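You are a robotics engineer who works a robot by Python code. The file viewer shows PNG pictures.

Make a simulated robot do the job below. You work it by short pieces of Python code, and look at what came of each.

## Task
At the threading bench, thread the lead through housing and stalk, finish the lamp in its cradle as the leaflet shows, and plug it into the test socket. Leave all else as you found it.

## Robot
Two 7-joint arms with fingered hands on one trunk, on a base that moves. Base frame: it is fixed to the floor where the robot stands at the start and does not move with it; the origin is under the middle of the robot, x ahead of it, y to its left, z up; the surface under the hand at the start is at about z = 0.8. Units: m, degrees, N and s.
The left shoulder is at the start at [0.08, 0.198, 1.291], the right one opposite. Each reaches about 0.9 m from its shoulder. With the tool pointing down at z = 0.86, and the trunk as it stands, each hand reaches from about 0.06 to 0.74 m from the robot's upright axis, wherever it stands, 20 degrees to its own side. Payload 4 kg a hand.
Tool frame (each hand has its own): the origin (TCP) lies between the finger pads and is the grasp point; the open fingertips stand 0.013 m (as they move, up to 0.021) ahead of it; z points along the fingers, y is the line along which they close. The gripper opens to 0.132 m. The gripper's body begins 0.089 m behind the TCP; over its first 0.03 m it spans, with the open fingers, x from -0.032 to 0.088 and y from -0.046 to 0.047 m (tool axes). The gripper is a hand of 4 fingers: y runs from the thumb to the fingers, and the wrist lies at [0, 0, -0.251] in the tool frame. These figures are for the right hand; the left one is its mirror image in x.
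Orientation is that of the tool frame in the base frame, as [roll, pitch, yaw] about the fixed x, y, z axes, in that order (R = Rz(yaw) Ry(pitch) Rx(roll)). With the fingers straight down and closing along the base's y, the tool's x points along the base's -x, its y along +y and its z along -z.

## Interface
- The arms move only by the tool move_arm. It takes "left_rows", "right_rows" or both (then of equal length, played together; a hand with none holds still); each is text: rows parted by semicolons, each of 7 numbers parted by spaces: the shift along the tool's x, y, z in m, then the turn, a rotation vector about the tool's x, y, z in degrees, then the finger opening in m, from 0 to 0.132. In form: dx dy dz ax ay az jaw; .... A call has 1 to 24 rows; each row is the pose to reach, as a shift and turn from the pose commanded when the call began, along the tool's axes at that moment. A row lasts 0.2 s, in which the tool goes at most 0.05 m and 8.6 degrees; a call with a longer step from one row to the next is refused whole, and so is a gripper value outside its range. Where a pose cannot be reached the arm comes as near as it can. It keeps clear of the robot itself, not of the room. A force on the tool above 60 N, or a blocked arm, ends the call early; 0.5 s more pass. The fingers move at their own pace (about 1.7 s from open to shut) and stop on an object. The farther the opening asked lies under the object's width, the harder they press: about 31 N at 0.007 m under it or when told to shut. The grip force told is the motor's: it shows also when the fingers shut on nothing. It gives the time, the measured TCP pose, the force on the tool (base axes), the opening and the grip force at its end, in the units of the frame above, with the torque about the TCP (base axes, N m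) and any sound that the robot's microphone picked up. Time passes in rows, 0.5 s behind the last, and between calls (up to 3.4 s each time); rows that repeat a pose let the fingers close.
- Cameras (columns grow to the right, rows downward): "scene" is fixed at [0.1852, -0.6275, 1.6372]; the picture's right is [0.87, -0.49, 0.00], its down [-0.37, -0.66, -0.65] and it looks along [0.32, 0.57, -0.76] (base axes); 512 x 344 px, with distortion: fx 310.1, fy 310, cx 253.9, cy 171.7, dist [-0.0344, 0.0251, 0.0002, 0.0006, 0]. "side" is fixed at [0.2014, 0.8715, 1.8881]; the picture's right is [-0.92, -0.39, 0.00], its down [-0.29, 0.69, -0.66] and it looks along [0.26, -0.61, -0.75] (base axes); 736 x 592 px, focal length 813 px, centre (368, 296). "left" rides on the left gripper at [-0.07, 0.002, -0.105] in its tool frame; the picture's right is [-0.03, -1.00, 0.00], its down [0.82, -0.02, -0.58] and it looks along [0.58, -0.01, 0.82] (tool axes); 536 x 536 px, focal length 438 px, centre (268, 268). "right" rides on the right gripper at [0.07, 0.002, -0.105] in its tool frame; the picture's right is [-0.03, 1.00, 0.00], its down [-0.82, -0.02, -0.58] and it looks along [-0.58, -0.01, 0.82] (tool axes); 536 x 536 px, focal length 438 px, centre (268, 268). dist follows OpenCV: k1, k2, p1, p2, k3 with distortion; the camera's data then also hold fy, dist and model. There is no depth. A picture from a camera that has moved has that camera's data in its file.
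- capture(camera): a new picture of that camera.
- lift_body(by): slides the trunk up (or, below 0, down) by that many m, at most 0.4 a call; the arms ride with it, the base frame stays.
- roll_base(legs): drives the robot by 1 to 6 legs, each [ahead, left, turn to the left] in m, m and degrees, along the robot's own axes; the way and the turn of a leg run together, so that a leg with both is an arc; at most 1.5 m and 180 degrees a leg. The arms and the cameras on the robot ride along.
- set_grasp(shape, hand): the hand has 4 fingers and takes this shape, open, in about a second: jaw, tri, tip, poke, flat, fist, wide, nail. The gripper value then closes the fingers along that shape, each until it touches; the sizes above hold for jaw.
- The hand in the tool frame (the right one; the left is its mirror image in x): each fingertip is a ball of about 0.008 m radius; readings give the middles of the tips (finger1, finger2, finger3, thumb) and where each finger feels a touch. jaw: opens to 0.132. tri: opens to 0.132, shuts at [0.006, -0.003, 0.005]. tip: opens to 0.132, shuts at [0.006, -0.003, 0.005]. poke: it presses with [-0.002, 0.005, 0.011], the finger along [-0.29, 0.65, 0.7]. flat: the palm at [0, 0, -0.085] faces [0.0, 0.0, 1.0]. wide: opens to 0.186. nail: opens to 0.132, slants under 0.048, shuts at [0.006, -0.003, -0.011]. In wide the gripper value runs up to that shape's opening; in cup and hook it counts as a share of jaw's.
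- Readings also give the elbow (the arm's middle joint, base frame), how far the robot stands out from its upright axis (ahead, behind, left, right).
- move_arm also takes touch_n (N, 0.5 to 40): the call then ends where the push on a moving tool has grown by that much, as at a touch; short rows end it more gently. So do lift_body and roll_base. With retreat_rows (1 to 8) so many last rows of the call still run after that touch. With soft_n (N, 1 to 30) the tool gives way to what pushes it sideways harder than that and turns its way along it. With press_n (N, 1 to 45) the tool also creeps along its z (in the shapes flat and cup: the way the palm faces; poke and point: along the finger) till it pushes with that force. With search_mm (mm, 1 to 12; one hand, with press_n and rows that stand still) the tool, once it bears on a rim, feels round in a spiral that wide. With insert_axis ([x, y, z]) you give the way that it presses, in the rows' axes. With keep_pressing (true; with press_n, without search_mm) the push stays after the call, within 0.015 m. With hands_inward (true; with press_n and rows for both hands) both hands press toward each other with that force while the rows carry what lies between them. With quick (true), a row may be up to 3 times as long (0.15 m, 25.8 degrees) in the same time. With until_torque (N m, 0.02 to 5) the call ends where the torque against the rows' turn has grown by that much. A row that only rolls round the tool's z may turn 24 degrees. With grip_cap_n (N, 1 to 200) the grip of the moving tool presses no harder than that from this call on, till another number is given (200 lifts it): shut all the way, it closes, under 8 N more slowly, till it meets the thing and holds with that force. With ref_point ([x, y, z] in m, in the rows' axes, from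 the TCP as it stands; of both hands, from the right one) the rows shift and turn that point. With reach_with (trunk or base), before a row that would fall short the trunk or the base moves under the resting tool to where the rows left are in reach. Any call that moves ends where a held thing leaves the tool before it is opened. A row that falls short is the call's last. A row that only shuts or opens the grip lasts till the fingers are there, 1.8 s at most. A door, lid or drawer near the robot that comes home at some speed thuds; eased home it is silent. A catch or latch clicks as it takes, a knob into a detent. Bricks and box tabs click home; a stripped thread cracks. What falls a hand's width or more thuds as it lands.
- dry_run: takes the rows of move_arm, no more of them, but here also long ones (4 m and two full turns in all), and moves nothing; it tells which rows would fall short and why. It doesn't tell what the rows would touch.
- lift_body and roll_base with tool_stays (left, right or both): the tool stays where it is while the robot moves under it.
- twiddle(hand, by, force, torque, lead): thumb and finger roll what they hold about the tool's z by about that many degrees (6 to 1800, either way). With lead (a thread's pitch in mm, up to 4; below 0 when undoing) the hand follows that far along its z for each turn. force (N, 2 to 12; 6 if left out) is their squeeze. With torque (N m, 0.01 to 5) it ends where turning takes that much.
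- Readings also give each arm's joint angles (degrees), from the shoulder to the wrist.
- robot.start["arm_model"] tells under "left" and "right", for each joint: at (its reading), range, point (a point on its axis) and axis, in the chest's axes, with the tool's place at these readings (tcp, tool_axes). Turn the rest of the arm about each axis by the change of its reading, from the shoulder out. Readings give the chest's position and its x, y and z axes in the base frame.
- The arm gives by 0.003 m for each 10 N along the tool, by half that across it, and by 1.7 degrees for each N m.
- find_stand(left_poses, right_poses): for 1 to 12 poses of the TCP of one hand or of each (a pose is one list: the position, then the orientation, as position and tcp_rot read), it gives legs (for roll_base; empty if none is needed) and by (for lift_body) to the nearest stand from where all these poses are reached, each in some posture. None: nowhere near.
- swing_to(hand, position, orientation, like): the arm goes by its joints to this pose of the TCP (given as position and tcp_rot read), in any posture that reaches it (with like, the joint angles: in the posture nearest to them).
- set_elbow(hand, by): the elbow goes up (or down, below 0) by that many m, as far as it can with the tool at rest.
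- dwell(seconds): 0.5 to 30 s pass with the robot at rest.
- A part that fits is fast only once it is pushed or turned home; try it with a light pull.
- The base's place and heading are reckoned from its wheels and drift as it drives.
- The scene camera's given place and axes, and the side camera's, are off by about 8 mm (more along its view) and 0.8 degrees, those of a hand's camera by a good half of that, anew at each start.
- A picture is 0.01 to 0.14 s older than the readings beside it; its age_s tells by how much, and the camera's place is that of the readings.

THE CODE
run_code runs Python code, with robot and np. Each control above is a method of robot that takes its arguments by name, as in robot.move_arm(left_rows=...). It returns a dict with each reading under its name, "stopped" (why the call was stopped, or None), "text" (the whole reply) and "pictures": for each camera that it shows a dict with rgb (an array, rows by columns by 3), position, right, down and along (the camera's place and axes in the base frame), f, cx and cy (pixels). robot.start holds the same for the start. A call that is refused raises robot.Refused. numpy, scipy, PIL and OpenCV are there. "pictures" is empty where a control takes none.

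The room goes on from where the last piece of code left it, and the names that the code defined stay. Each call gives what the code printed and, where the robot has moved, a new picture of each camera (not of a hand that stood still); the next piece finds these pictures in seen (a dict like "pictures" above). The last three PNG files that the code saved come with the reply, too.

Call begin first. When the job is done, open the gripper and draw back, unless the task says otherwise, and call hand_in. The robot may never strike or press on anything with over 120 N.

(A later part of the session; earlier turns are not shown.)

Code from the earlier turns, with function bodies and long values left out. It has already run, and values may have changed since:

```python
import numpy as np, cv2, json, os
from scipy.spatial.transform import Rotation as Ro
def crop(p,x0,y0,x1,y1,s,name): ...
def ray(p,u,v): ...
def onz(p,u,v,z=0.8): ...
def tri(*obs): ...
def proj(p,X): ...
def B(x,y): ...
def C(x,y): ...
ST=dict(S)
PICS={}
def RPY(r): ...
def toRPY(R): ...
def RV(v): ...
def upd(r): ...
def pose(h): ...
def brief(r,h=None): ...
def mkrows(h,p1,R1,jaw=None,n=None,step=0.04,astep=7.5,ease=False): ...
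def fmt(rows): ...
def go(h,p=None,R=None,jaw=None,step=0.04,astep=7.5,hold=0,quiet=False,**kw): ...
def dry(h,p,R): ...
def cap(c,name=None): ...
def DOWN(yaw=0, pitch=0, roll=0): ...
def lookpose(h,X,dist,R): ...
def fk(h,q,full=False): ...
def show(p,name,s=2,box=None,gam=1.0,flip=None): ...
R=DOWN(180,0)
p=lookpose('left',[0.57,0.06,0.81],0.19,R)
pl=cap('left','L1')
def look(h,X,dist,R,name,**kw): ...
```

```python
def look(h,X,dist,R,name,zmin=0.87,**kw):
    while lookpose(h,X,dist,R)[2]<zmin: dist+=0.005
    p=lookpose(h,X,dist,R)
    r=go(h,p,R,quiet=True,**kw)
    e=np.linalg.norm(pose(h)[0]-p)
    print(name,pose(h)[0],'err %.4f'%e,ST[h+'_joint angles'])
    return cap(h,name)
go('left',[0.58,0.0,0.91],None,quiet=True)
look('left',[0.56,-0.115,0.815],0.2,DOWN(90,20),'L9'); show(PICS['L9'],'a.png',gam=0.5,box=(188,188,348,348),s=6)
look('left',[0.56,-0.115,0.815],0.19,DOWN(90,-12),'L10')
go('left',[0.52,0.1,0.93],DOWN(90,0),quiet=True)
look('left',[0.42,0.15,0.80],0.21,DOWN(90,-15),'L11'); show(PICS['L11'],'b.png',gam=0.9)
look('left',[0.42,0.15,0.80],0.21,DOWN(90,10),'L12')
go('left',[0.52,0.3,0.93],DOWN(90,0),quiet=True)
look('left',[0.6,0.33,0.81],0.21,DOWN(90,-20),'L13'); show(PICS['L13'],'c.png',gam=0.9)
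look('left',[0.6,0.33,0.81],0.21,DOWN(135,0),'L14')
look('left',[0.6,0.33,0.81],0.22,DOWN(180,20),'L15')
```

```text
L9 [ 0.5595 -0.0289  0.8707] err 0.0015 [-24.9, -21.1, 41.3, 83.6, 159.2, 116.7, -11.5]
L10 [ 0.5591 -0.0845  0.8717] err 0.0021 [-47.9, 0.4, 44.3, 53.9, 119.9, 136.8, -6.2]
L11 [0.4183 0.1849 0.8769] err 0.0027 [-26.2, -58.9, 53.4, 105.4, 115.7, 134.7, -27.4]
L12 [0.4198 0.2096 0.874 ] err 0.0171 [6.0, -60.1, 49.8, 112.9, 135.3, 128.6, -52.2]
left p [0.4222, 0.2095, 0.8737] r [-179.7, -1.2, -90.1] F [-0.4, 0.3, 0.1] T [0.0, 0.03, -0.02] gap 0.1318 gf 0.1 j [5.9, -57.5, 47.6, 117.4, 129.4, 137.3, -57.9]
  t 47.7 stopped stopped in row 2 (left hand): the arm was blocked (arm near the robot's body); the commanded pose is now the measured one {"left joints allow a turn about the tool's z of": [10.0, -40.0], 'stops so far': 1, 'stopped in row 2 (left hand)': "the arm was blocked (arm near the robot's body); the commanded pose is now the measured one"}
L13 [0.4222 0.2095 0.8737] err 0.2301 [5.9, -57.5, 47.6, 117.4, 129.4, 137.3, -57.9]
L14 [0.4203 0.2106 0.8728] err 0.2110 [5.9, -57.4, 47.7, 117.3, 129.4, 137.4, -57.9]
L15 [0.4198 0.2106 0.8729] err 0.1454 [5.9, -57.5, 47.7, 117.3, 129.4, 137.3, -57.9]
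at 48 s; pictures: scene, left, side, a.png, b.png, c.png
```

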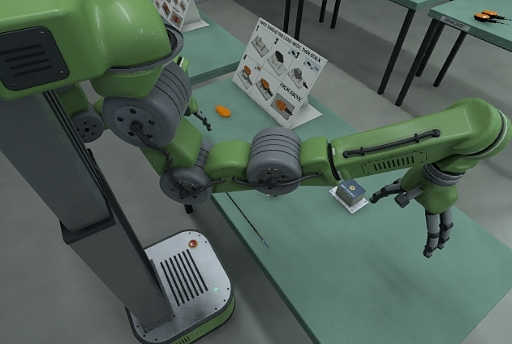

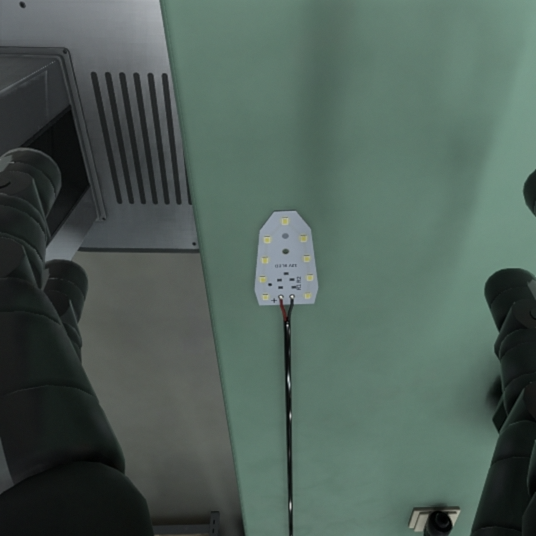

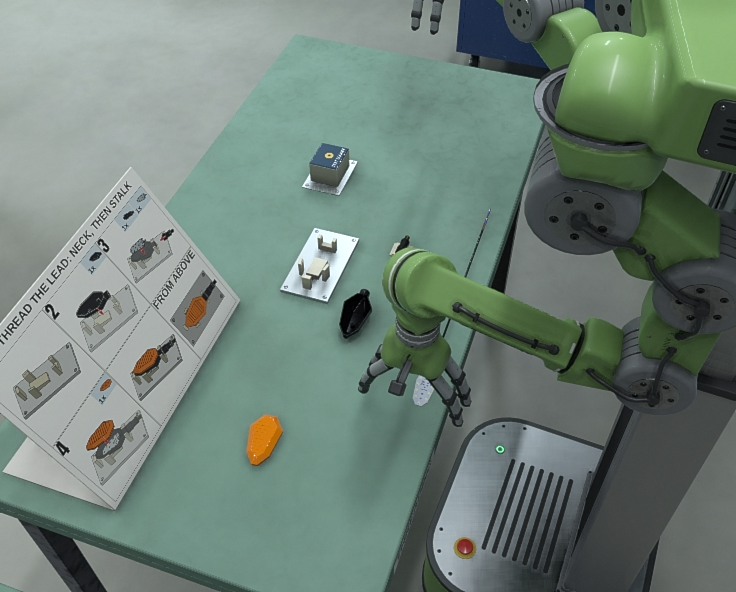

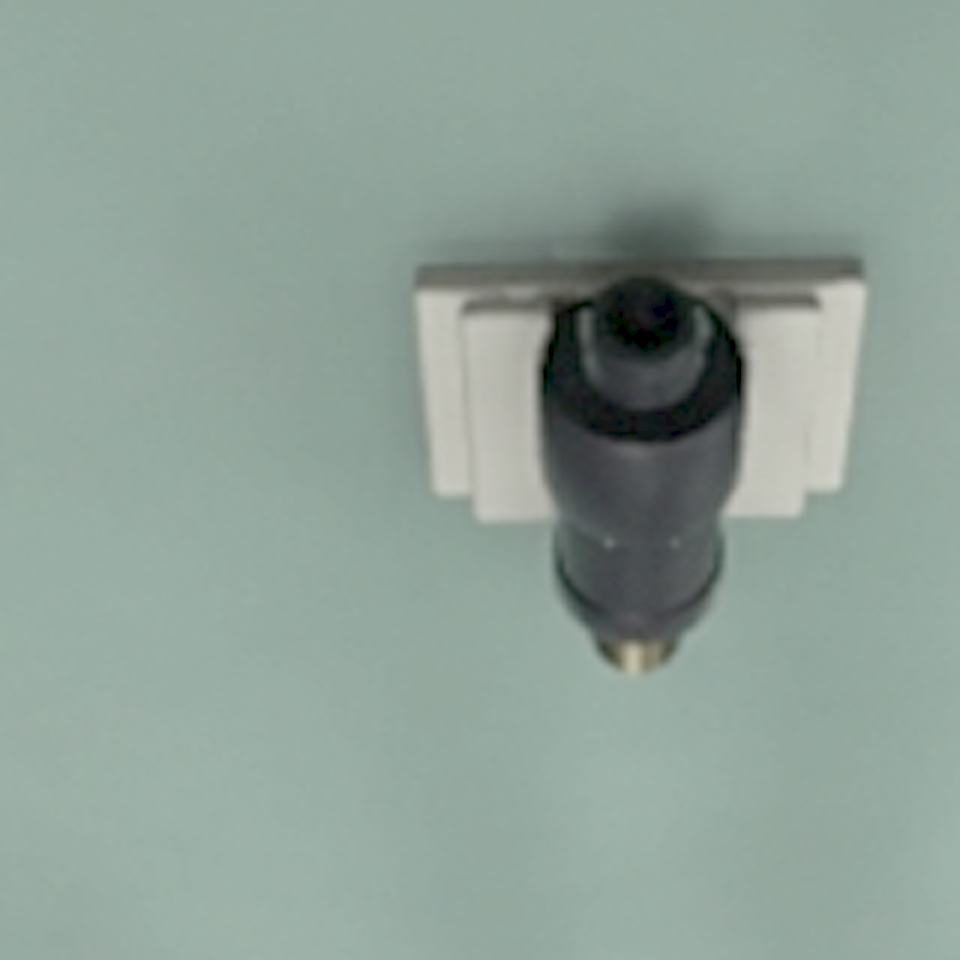

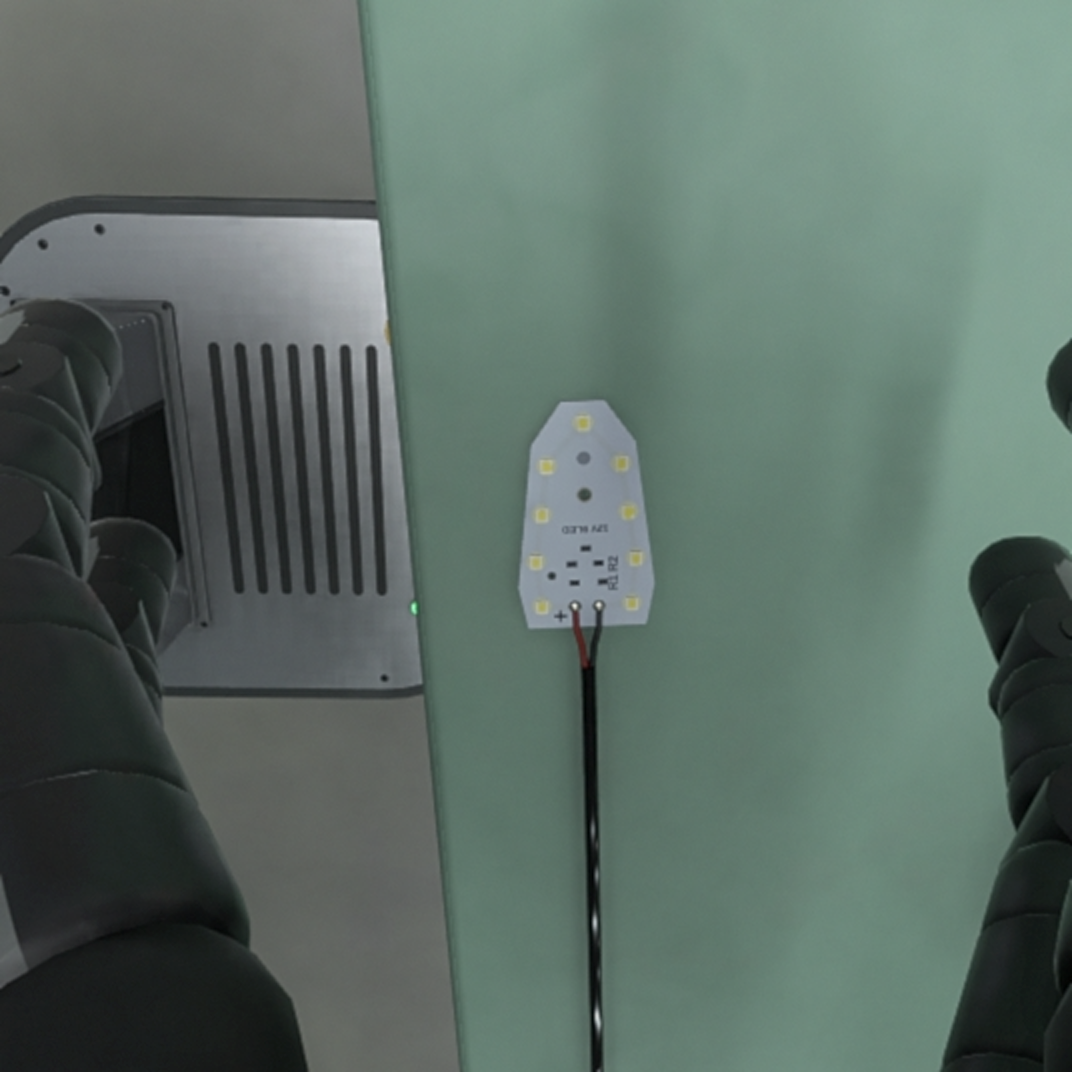

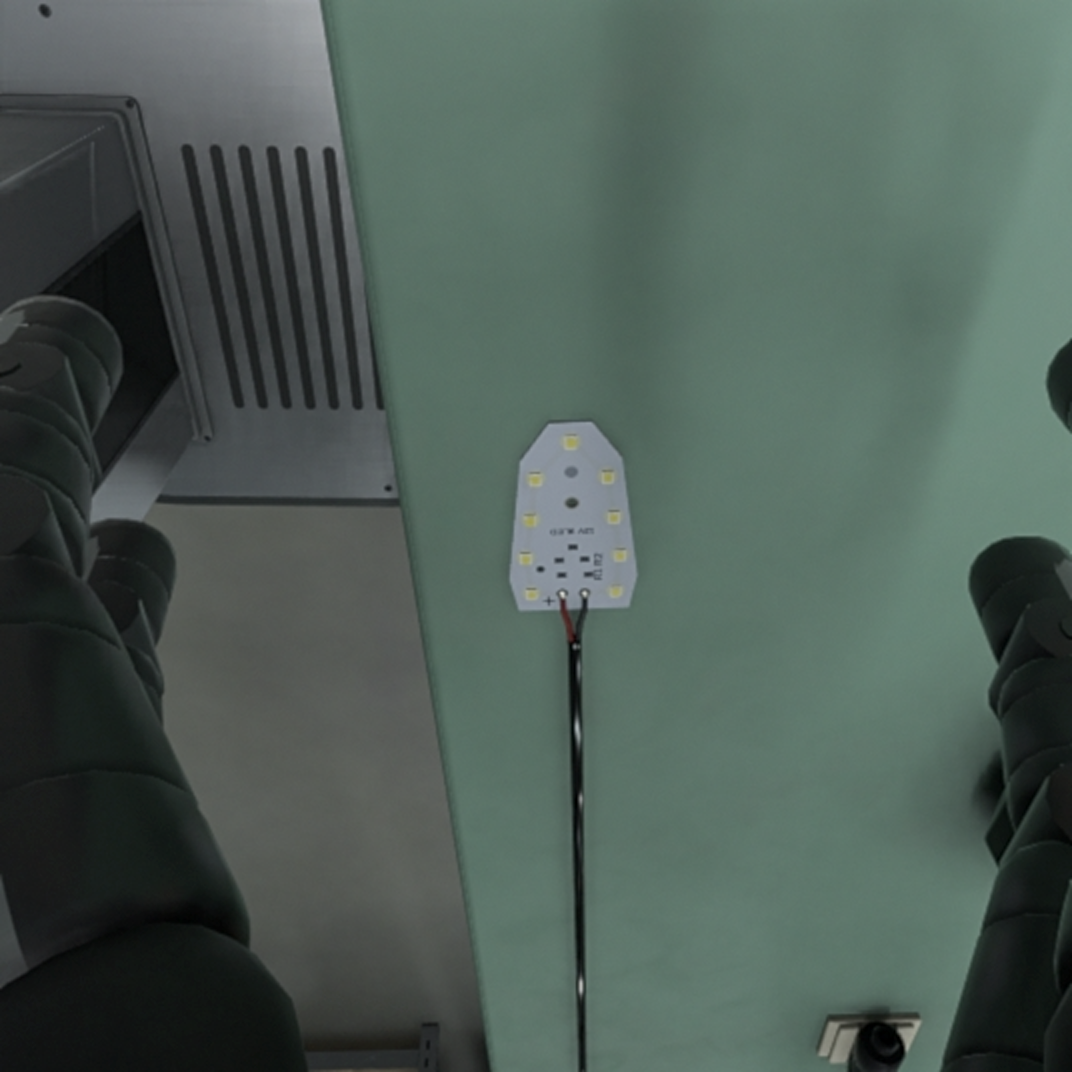

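```python
p,R=pose('left')
dry('left',p+[0.1,0,0],R); dry('left',p+[0.1,-0.05,0.02],R); dry('left',p+[0.05,0,0.05],R)
print(ST['left_elbow'],ST['chest position'])
```

```text
every row is in reach
left fingertips at the last pose, as now bent (base frame): [[0.448, 0.229, 0.869], [0.448, 0.193, 0.87], [0.596, 0.193, 0.87], [0.596, 0.228, 0.87]]
every row is in reach
left fingertips at the last pose, as now bent (base frame): [[0.448, 0.179, 0.889], [0.448, 0.143, 0.89], [0.596, 0.143, 0.891], [0.596, 0.179, 0.89]]
every row is in reach
left fingertips at the last pose, as now bent (base frame): [[0.397, 0.229, 0.919], [0.397, 0.193, 0.92], [0.545, 0.193, 0.92], [0.545, 0.228, 0.919]]
[0.1218, 0.1844, 1.0649] [0.1753, -0.0008, 1.3286]
at 48 s; pictures: scene, side
```

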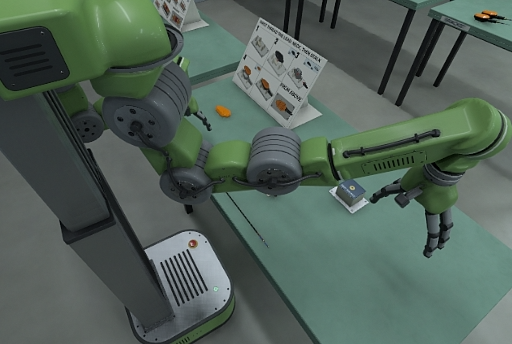

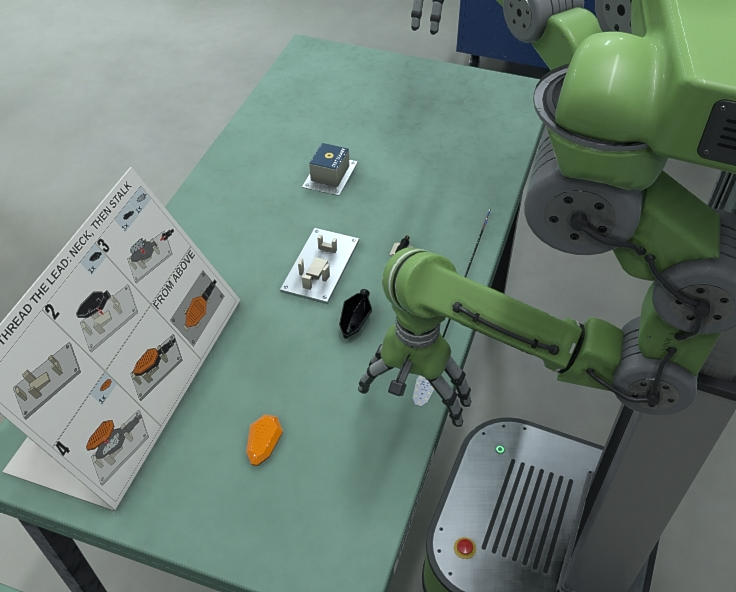

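```python
class Halt(Exception): pass
def mv(h,p=None,R=None,tol=0.006,**kw):
    kw.setdefault('quiet',True)
    r=go(h,p,R,**kw)
    if r['stopped']: raise Halt(r['stopped'])
    if p is not None and np.linalg.norm(pose(h)[0]-p)>tol:
        print(r['text']); raise Halt('short %s'%(pose(h)[0]-p))
    if R is not None and np.degrees(Ro.from_matrix(pose(h)[1].T@R).magnitude())>2.5:
        print(r['text']); raise Halt('rot short')
    return r
def look(h,X,dist,R,name,zmin=0.87,**kw):
    while lookpose(h,X,dist,R)[2]<zmin: dist+=0.005
    p=lookpose(h,X,dist,R)
    mv(h,p,R,**kw)
    e=np.linalg.norm(pose(h)[0]-p)
    print(name,pose(h)[0],'err %.4f'%e,ST[h+'_joint angles'])
    return cap(h,name)
p,R=pose('left')
mv('left',p+[0.1,-0.03,0.02],R,step=0.02)
mv('left',[0.58,0.3,0.92],DOWN(90))
look('left',[0.6,0.33,0.81],0.21,DOWN(90,-20),'L13'); show(PICS['L13'],'a.png',gam=0.9)
look('left',[0.6,0.33,0.81],0.21,DOWN(135,0),'L14'); show(PICS['L14'],'b.png',gam=0.9)
look('left',[0.6,0.33,0.81],0.22,DOWN(180,0),'L15'); show(PICS['L15'],'c.png',gam=0.9)
```

```text
L13 [0.6017 0.3573 0.893 ] err 0.0043 [11.6, -24.1, 57.9, 75.6, 111.9, 131.1, -65.2]
L14 [0.5633 0.3659 0.875 ] err 0.0014 [28.1, -22.2, 52.4, 80.6, 123.5, 143.4, -40.2]
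L15 [0.5431 0.3282 0.884 ] err 0.0011 [24.1, -25.4, 47.3, 92.9, 115.8, 153.0, 1.5]
at 56 s; pictures: scene, left, side, a.png, b.png, c.png
```

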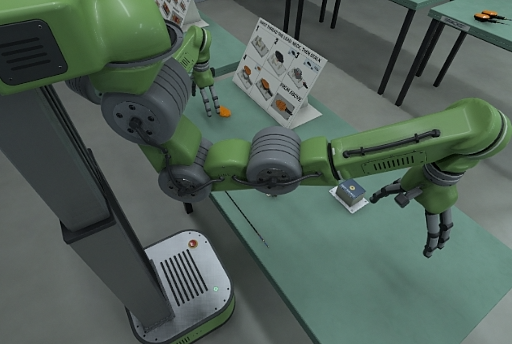

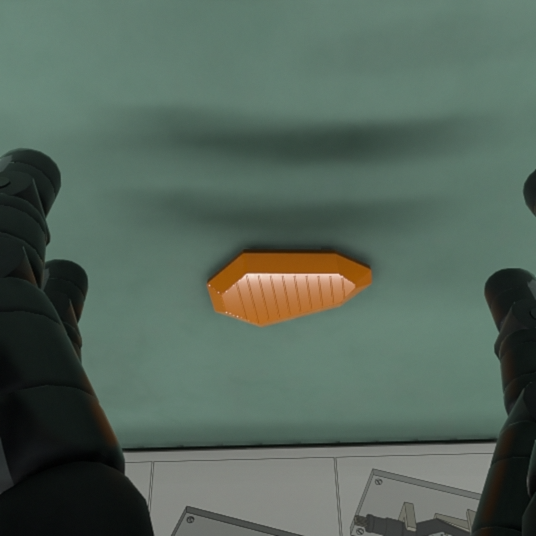

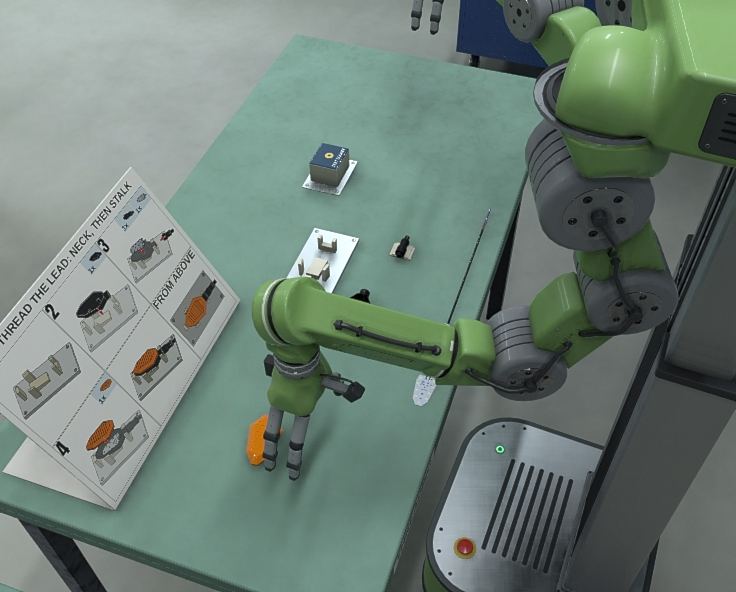

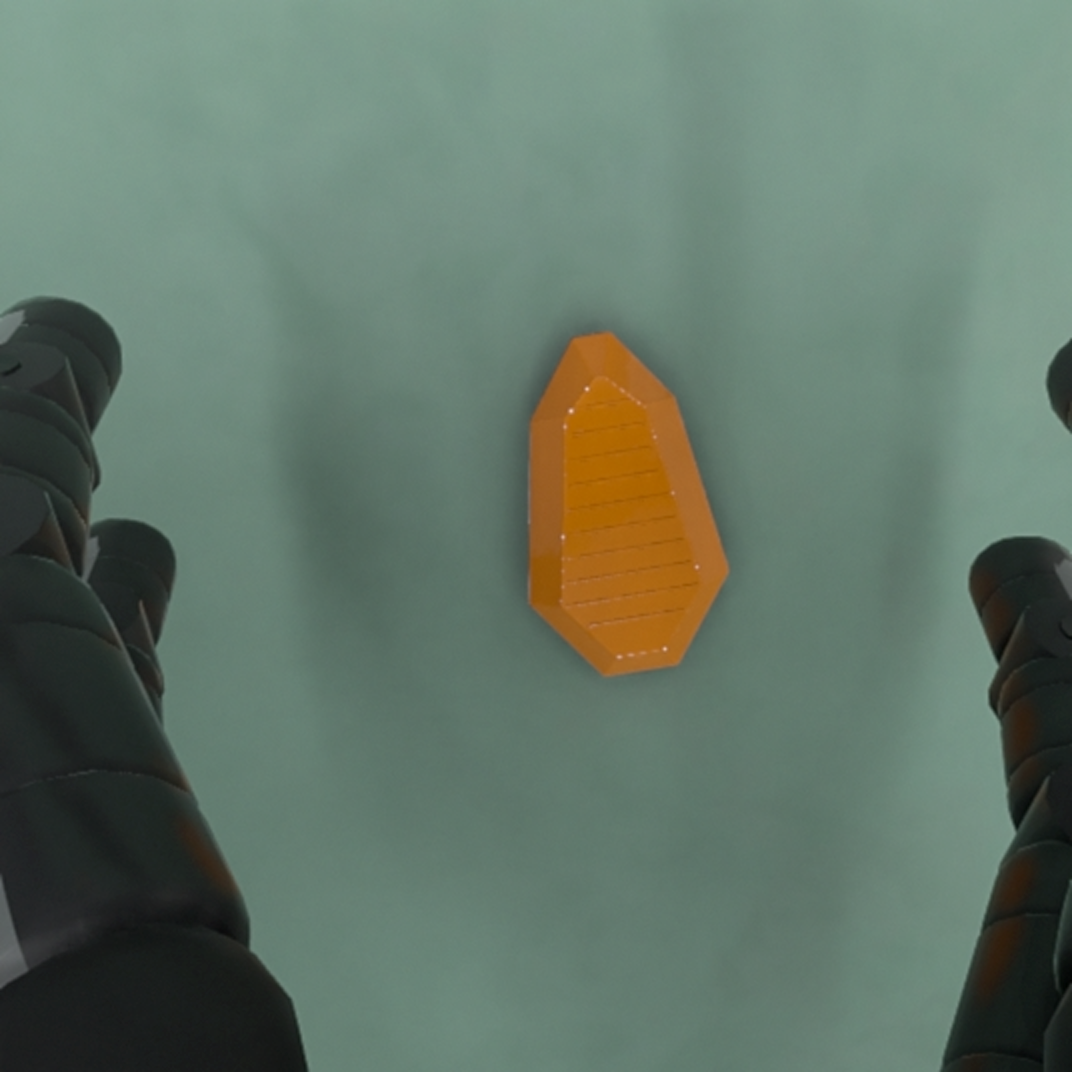

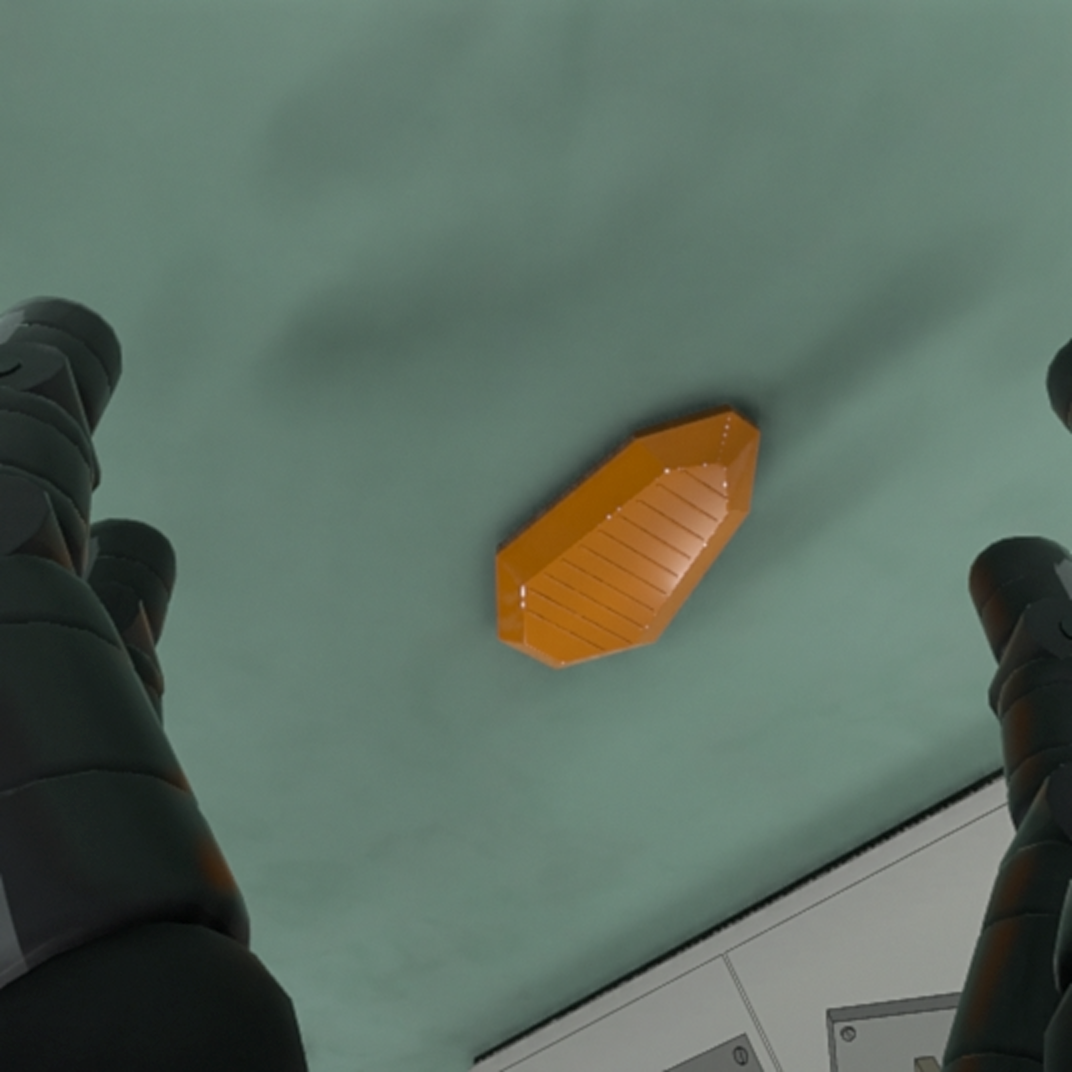

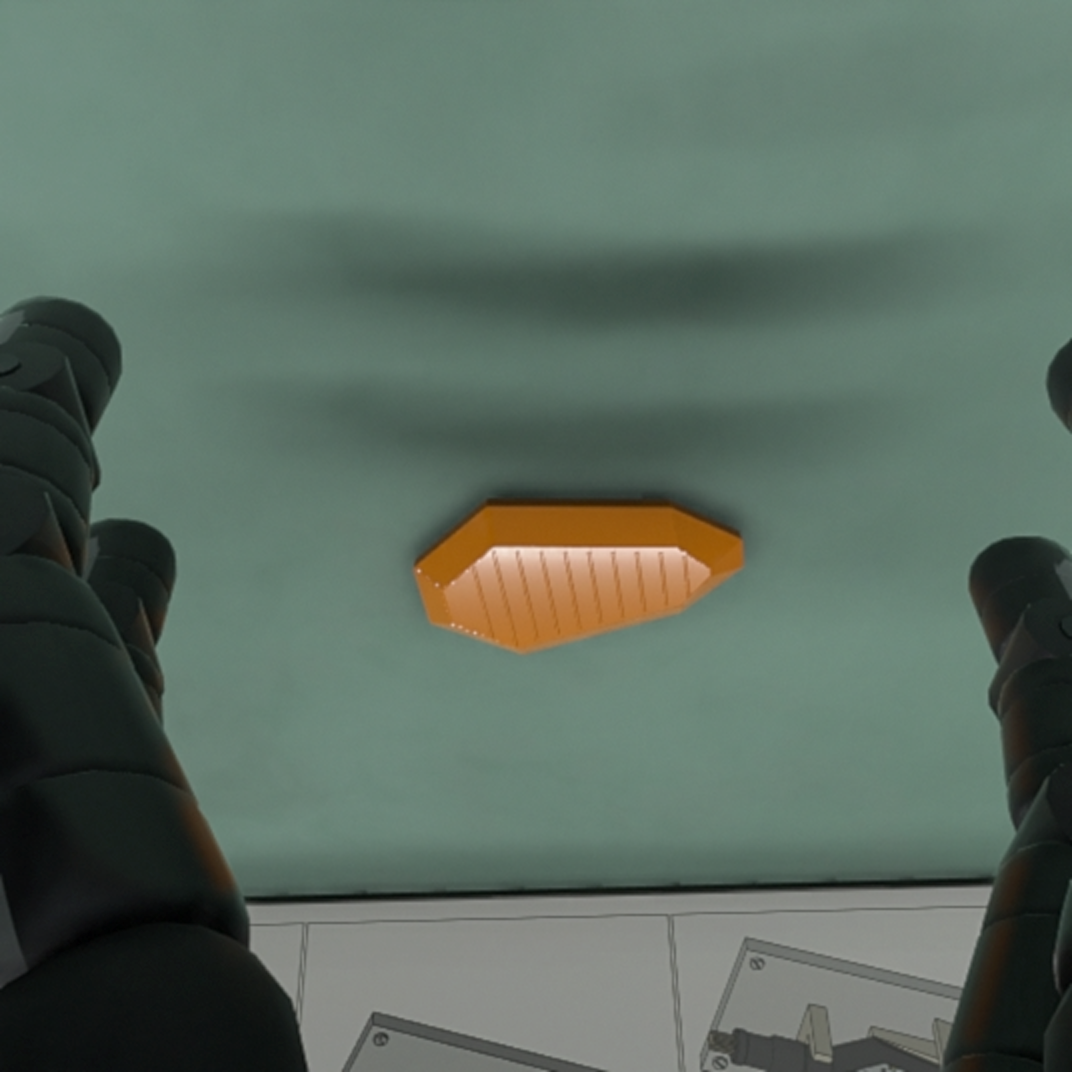

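```python
mv('left',[0.55,0.40,0.96],DOWN(135))
mv('right',[0.65,-0.42,0.98],DOWN(0))
look('right',[0.78,-0.28,0.85],0.2,DOWN(0,0),'R0',zmin=0.9); show(PICS['R0'],'a.png')
look('right',[0.78,-0.28,0.85],0.2,DOWN(60,10),'R1',zmin=0.9)
look('right',[0.78,-0.28,0.85],0.19,DOWN(90,25),'R2',zmin=0.9); show(PICS['R2'],'b.png',box=(168,168,368,368),s=5)
mv('right',[0.6,-0.33,0.93],DOWN(90,10))
look('right',[0.445,-0.29,0.80],0.18,DOWN(90,15),'R3',zmin=0.85); show(PICS['R3'],'c.png',box=(168,128,368,408),s=4)
```

```text
R0 [ 0.7384 -0.2791  0.9105] err 0.0046 [10.2, 8.7, 44.7, 50.1, 133.3, 129.7, 33.5]
R1 [ 0.7588 -0.3087  0.915 ] err 0.0035 [8.6, 18.9, 46.0, 30.6, 128.3, 122.9, -22.3]
R2 [ 0.7807 -0.2962  0.9133] err 0.0021 [-0.4, 17.3, 46.4, 28.6, 118.1, 112.8, -37.0]
right p [0.5431, -0.3242, 0.9003] r [-180.0, -12.0, -90.3] F [0.1, 1.3, 0.2] T [-0.01, 0.01, -0.01] gap 0.132 gf 0.1 j [15.3, -37.9, 62.9, 88.6, 112.2, 142.0, -74.7]
  t 69.4 stopped stopped in row 4 (right hand): the arm was blocked (arm near the robot's body); the commanded pose is now the measured one {"right joints allow a turn about the tool's z of": [260.0, -20.0], 'stops so far': 2, 'stopped in row 4 (right hand)': "the arm was blocked (arm near the robot's body); the commanded pose is now the measured one"}
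Traceback (most recent call last):
  File "code14", line 8, in <module>
    look('right',[0.445,-0.29,0.80],0.18,DOWN(90,15),'R3',zmin=0.85); show(PICS['R3'],'c.png',box=(168,128,368,408),s=4)
    ~~~~^^^^^^^^^^^^^^^^^^^^^^^^^^^^^^^^^^^^^^^^^^^^^^^^^^^^^^^^^^^^
  File "code13", line 15, in look
    mv(h,p,R,**kw)
    ~~^^^^^^^^^^^^
  File "code13", line 6, in mv
    if r['stopped']: raise Halt(r['stopped'])
                     ^^^^^^^^^^^^^^^^^^^^^^^^
Halt: stopped in row 4 (right hand): the arm was blocked (arm near the robot's body); the commanded pose is now the measured one
at 69 s; pictures: scene, right, left, side, a.png, b.png
```

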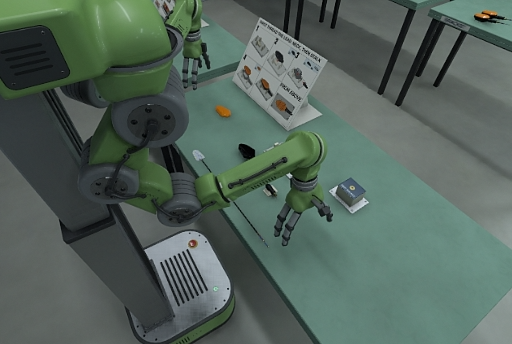

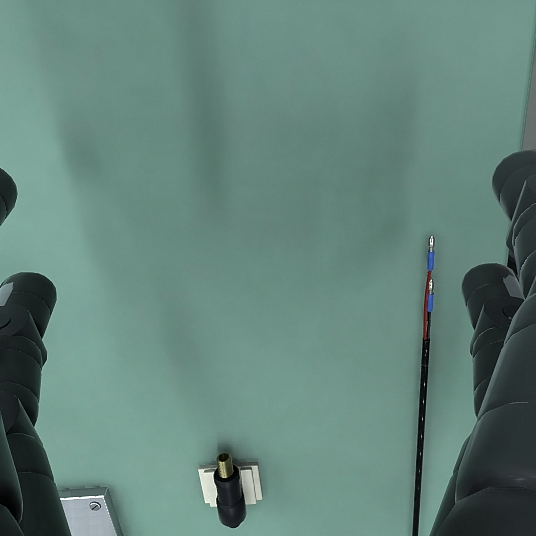

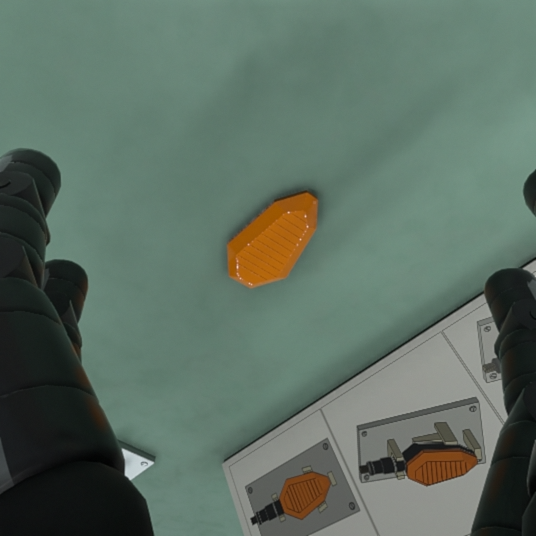

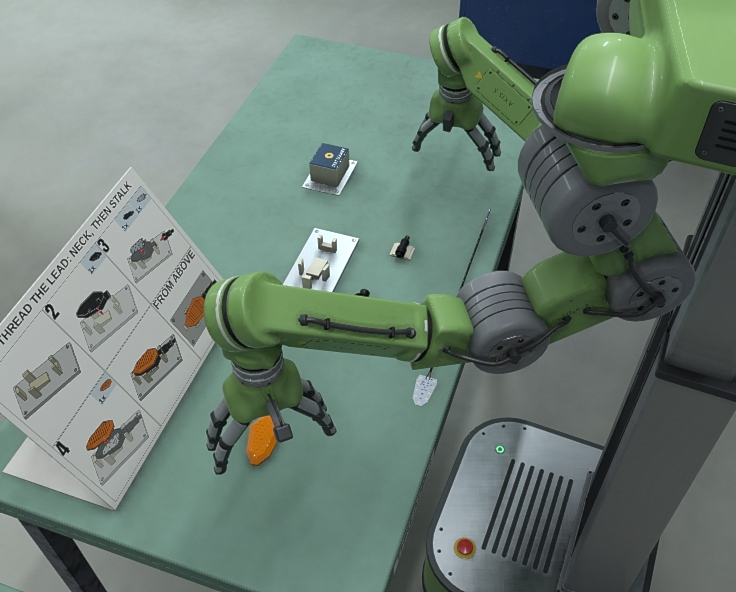

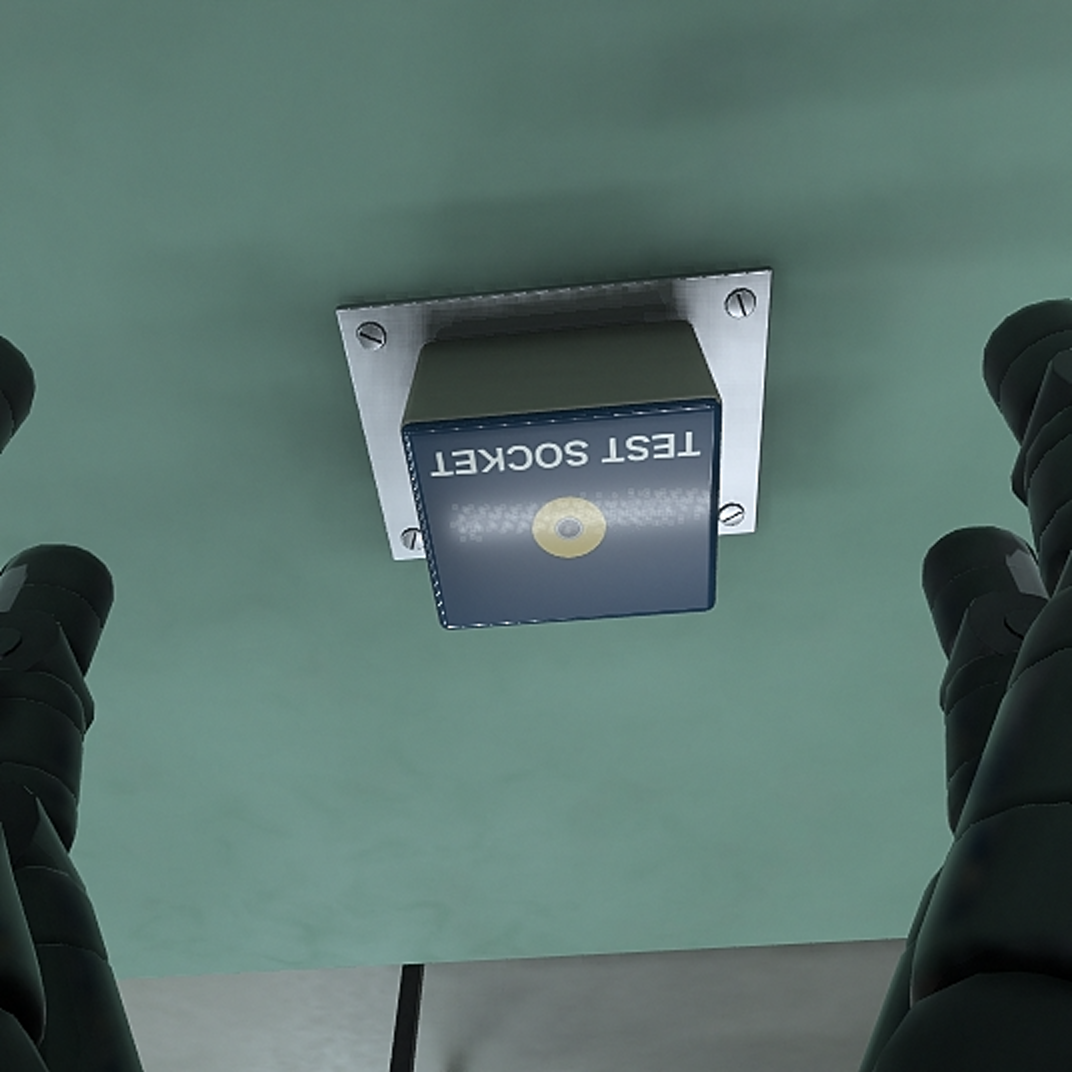

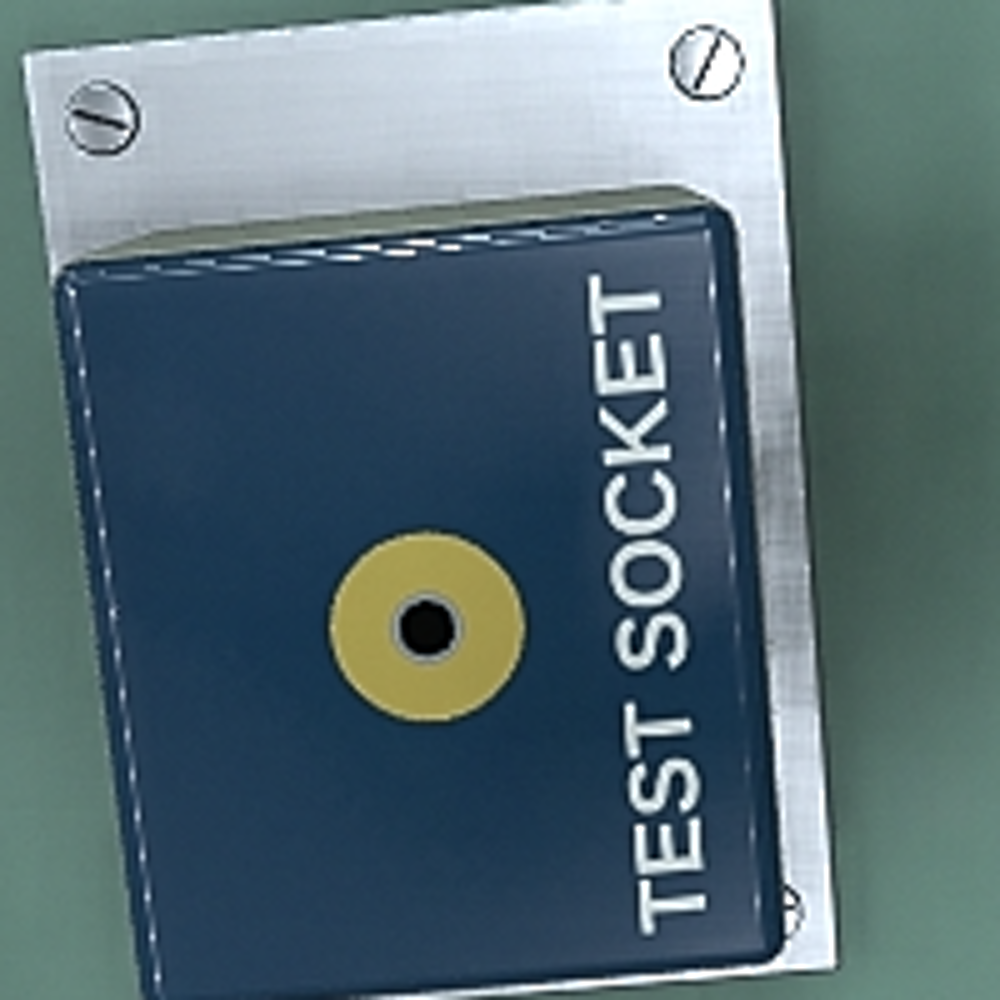

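```python
pr=cap('right','R3'); show(pr,'a.png',box=(390,215,470,365),s=7)
mv('right',[0.60,-0.28,0.90],DOWN(90,10),step=0.02)
look('right',[0.56,-0.115,0.815],0.19,DOWN(90,10),'R4'); 
look('right',[0.56,-0.115,0.815],0.2,DOWN(90,-25),'R5',zmin=0.86); show(PICS['R5'],'b.png',gam=0.55)
look('right',[0.63,-0.03,0.815],0.25,DOWN(90,0),'R6')
look('right',[0.68,-0.03,0.815],0.22,DOWN(90,20),'R7')
look('right',[0.68,-0.03,0.815],0.25,DOWN(90,-20),'R8')
look('right',[0.66,-0.03,0.815],0.25,DOWN(45,0),'R9')
look('right',[0.66,-0.04,0.815],0.25,DOWN(0,0),'R10')
look('right',[0.68,-0.03,0.815],0.27,DOWN(0,-25),'R11'); show(PICS['R11'],'c.png',gam=0.7)
```

```text
R4 [ 0.5577 -0.1445  0.871 ] err 0.0021 [-17.2, -30.5, 55.2, 85.9, 108.5, 149.0, -47.4]
R5 [ 0.56   -0.205   0.8603] err 0.0026 [21.6, -27.0, 49.5, 83.7, 144.5, 150.1, -74.3]
R6 [ 0.6283 -0.1033  0.9135] err 0.0014 [-14.0, -16.6, 57.6, 73.4, 116.2, 151.8, -49.0]
R7 [ 0.6797 -0.057   0.9028] err 0.0022 [-27.5, 6.0, 47.9, 50.4, 100.6, 148.4, -38.8]
R8 [ 0.6789 -0.1358  0.887 ] err 0.0049 [3.8, -3.2, 40.5, 71.7, 147.9, 139.0, -49.6]
R9 [ 0.607  -0.082   0.9141] err 0.0006 [-17.7, -16.7, 51.5, 80.7, 113.5, 155.4, -3.5]
R10 [ 0.5849 -0.0369  0.9115] err 0.0032 [-25.4, -16.2, 47.5, 83.2, 116.3, 152.2, 52.0]
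R11 [ 0.554  -0.0303  0.8834] err 0.0020 [-41.0, -26.7, 24.7, 112.9, 127.4, 111.3, 92.1]
at 83 s; pictures: scene, right, side, a.png, b.png, c.png
```

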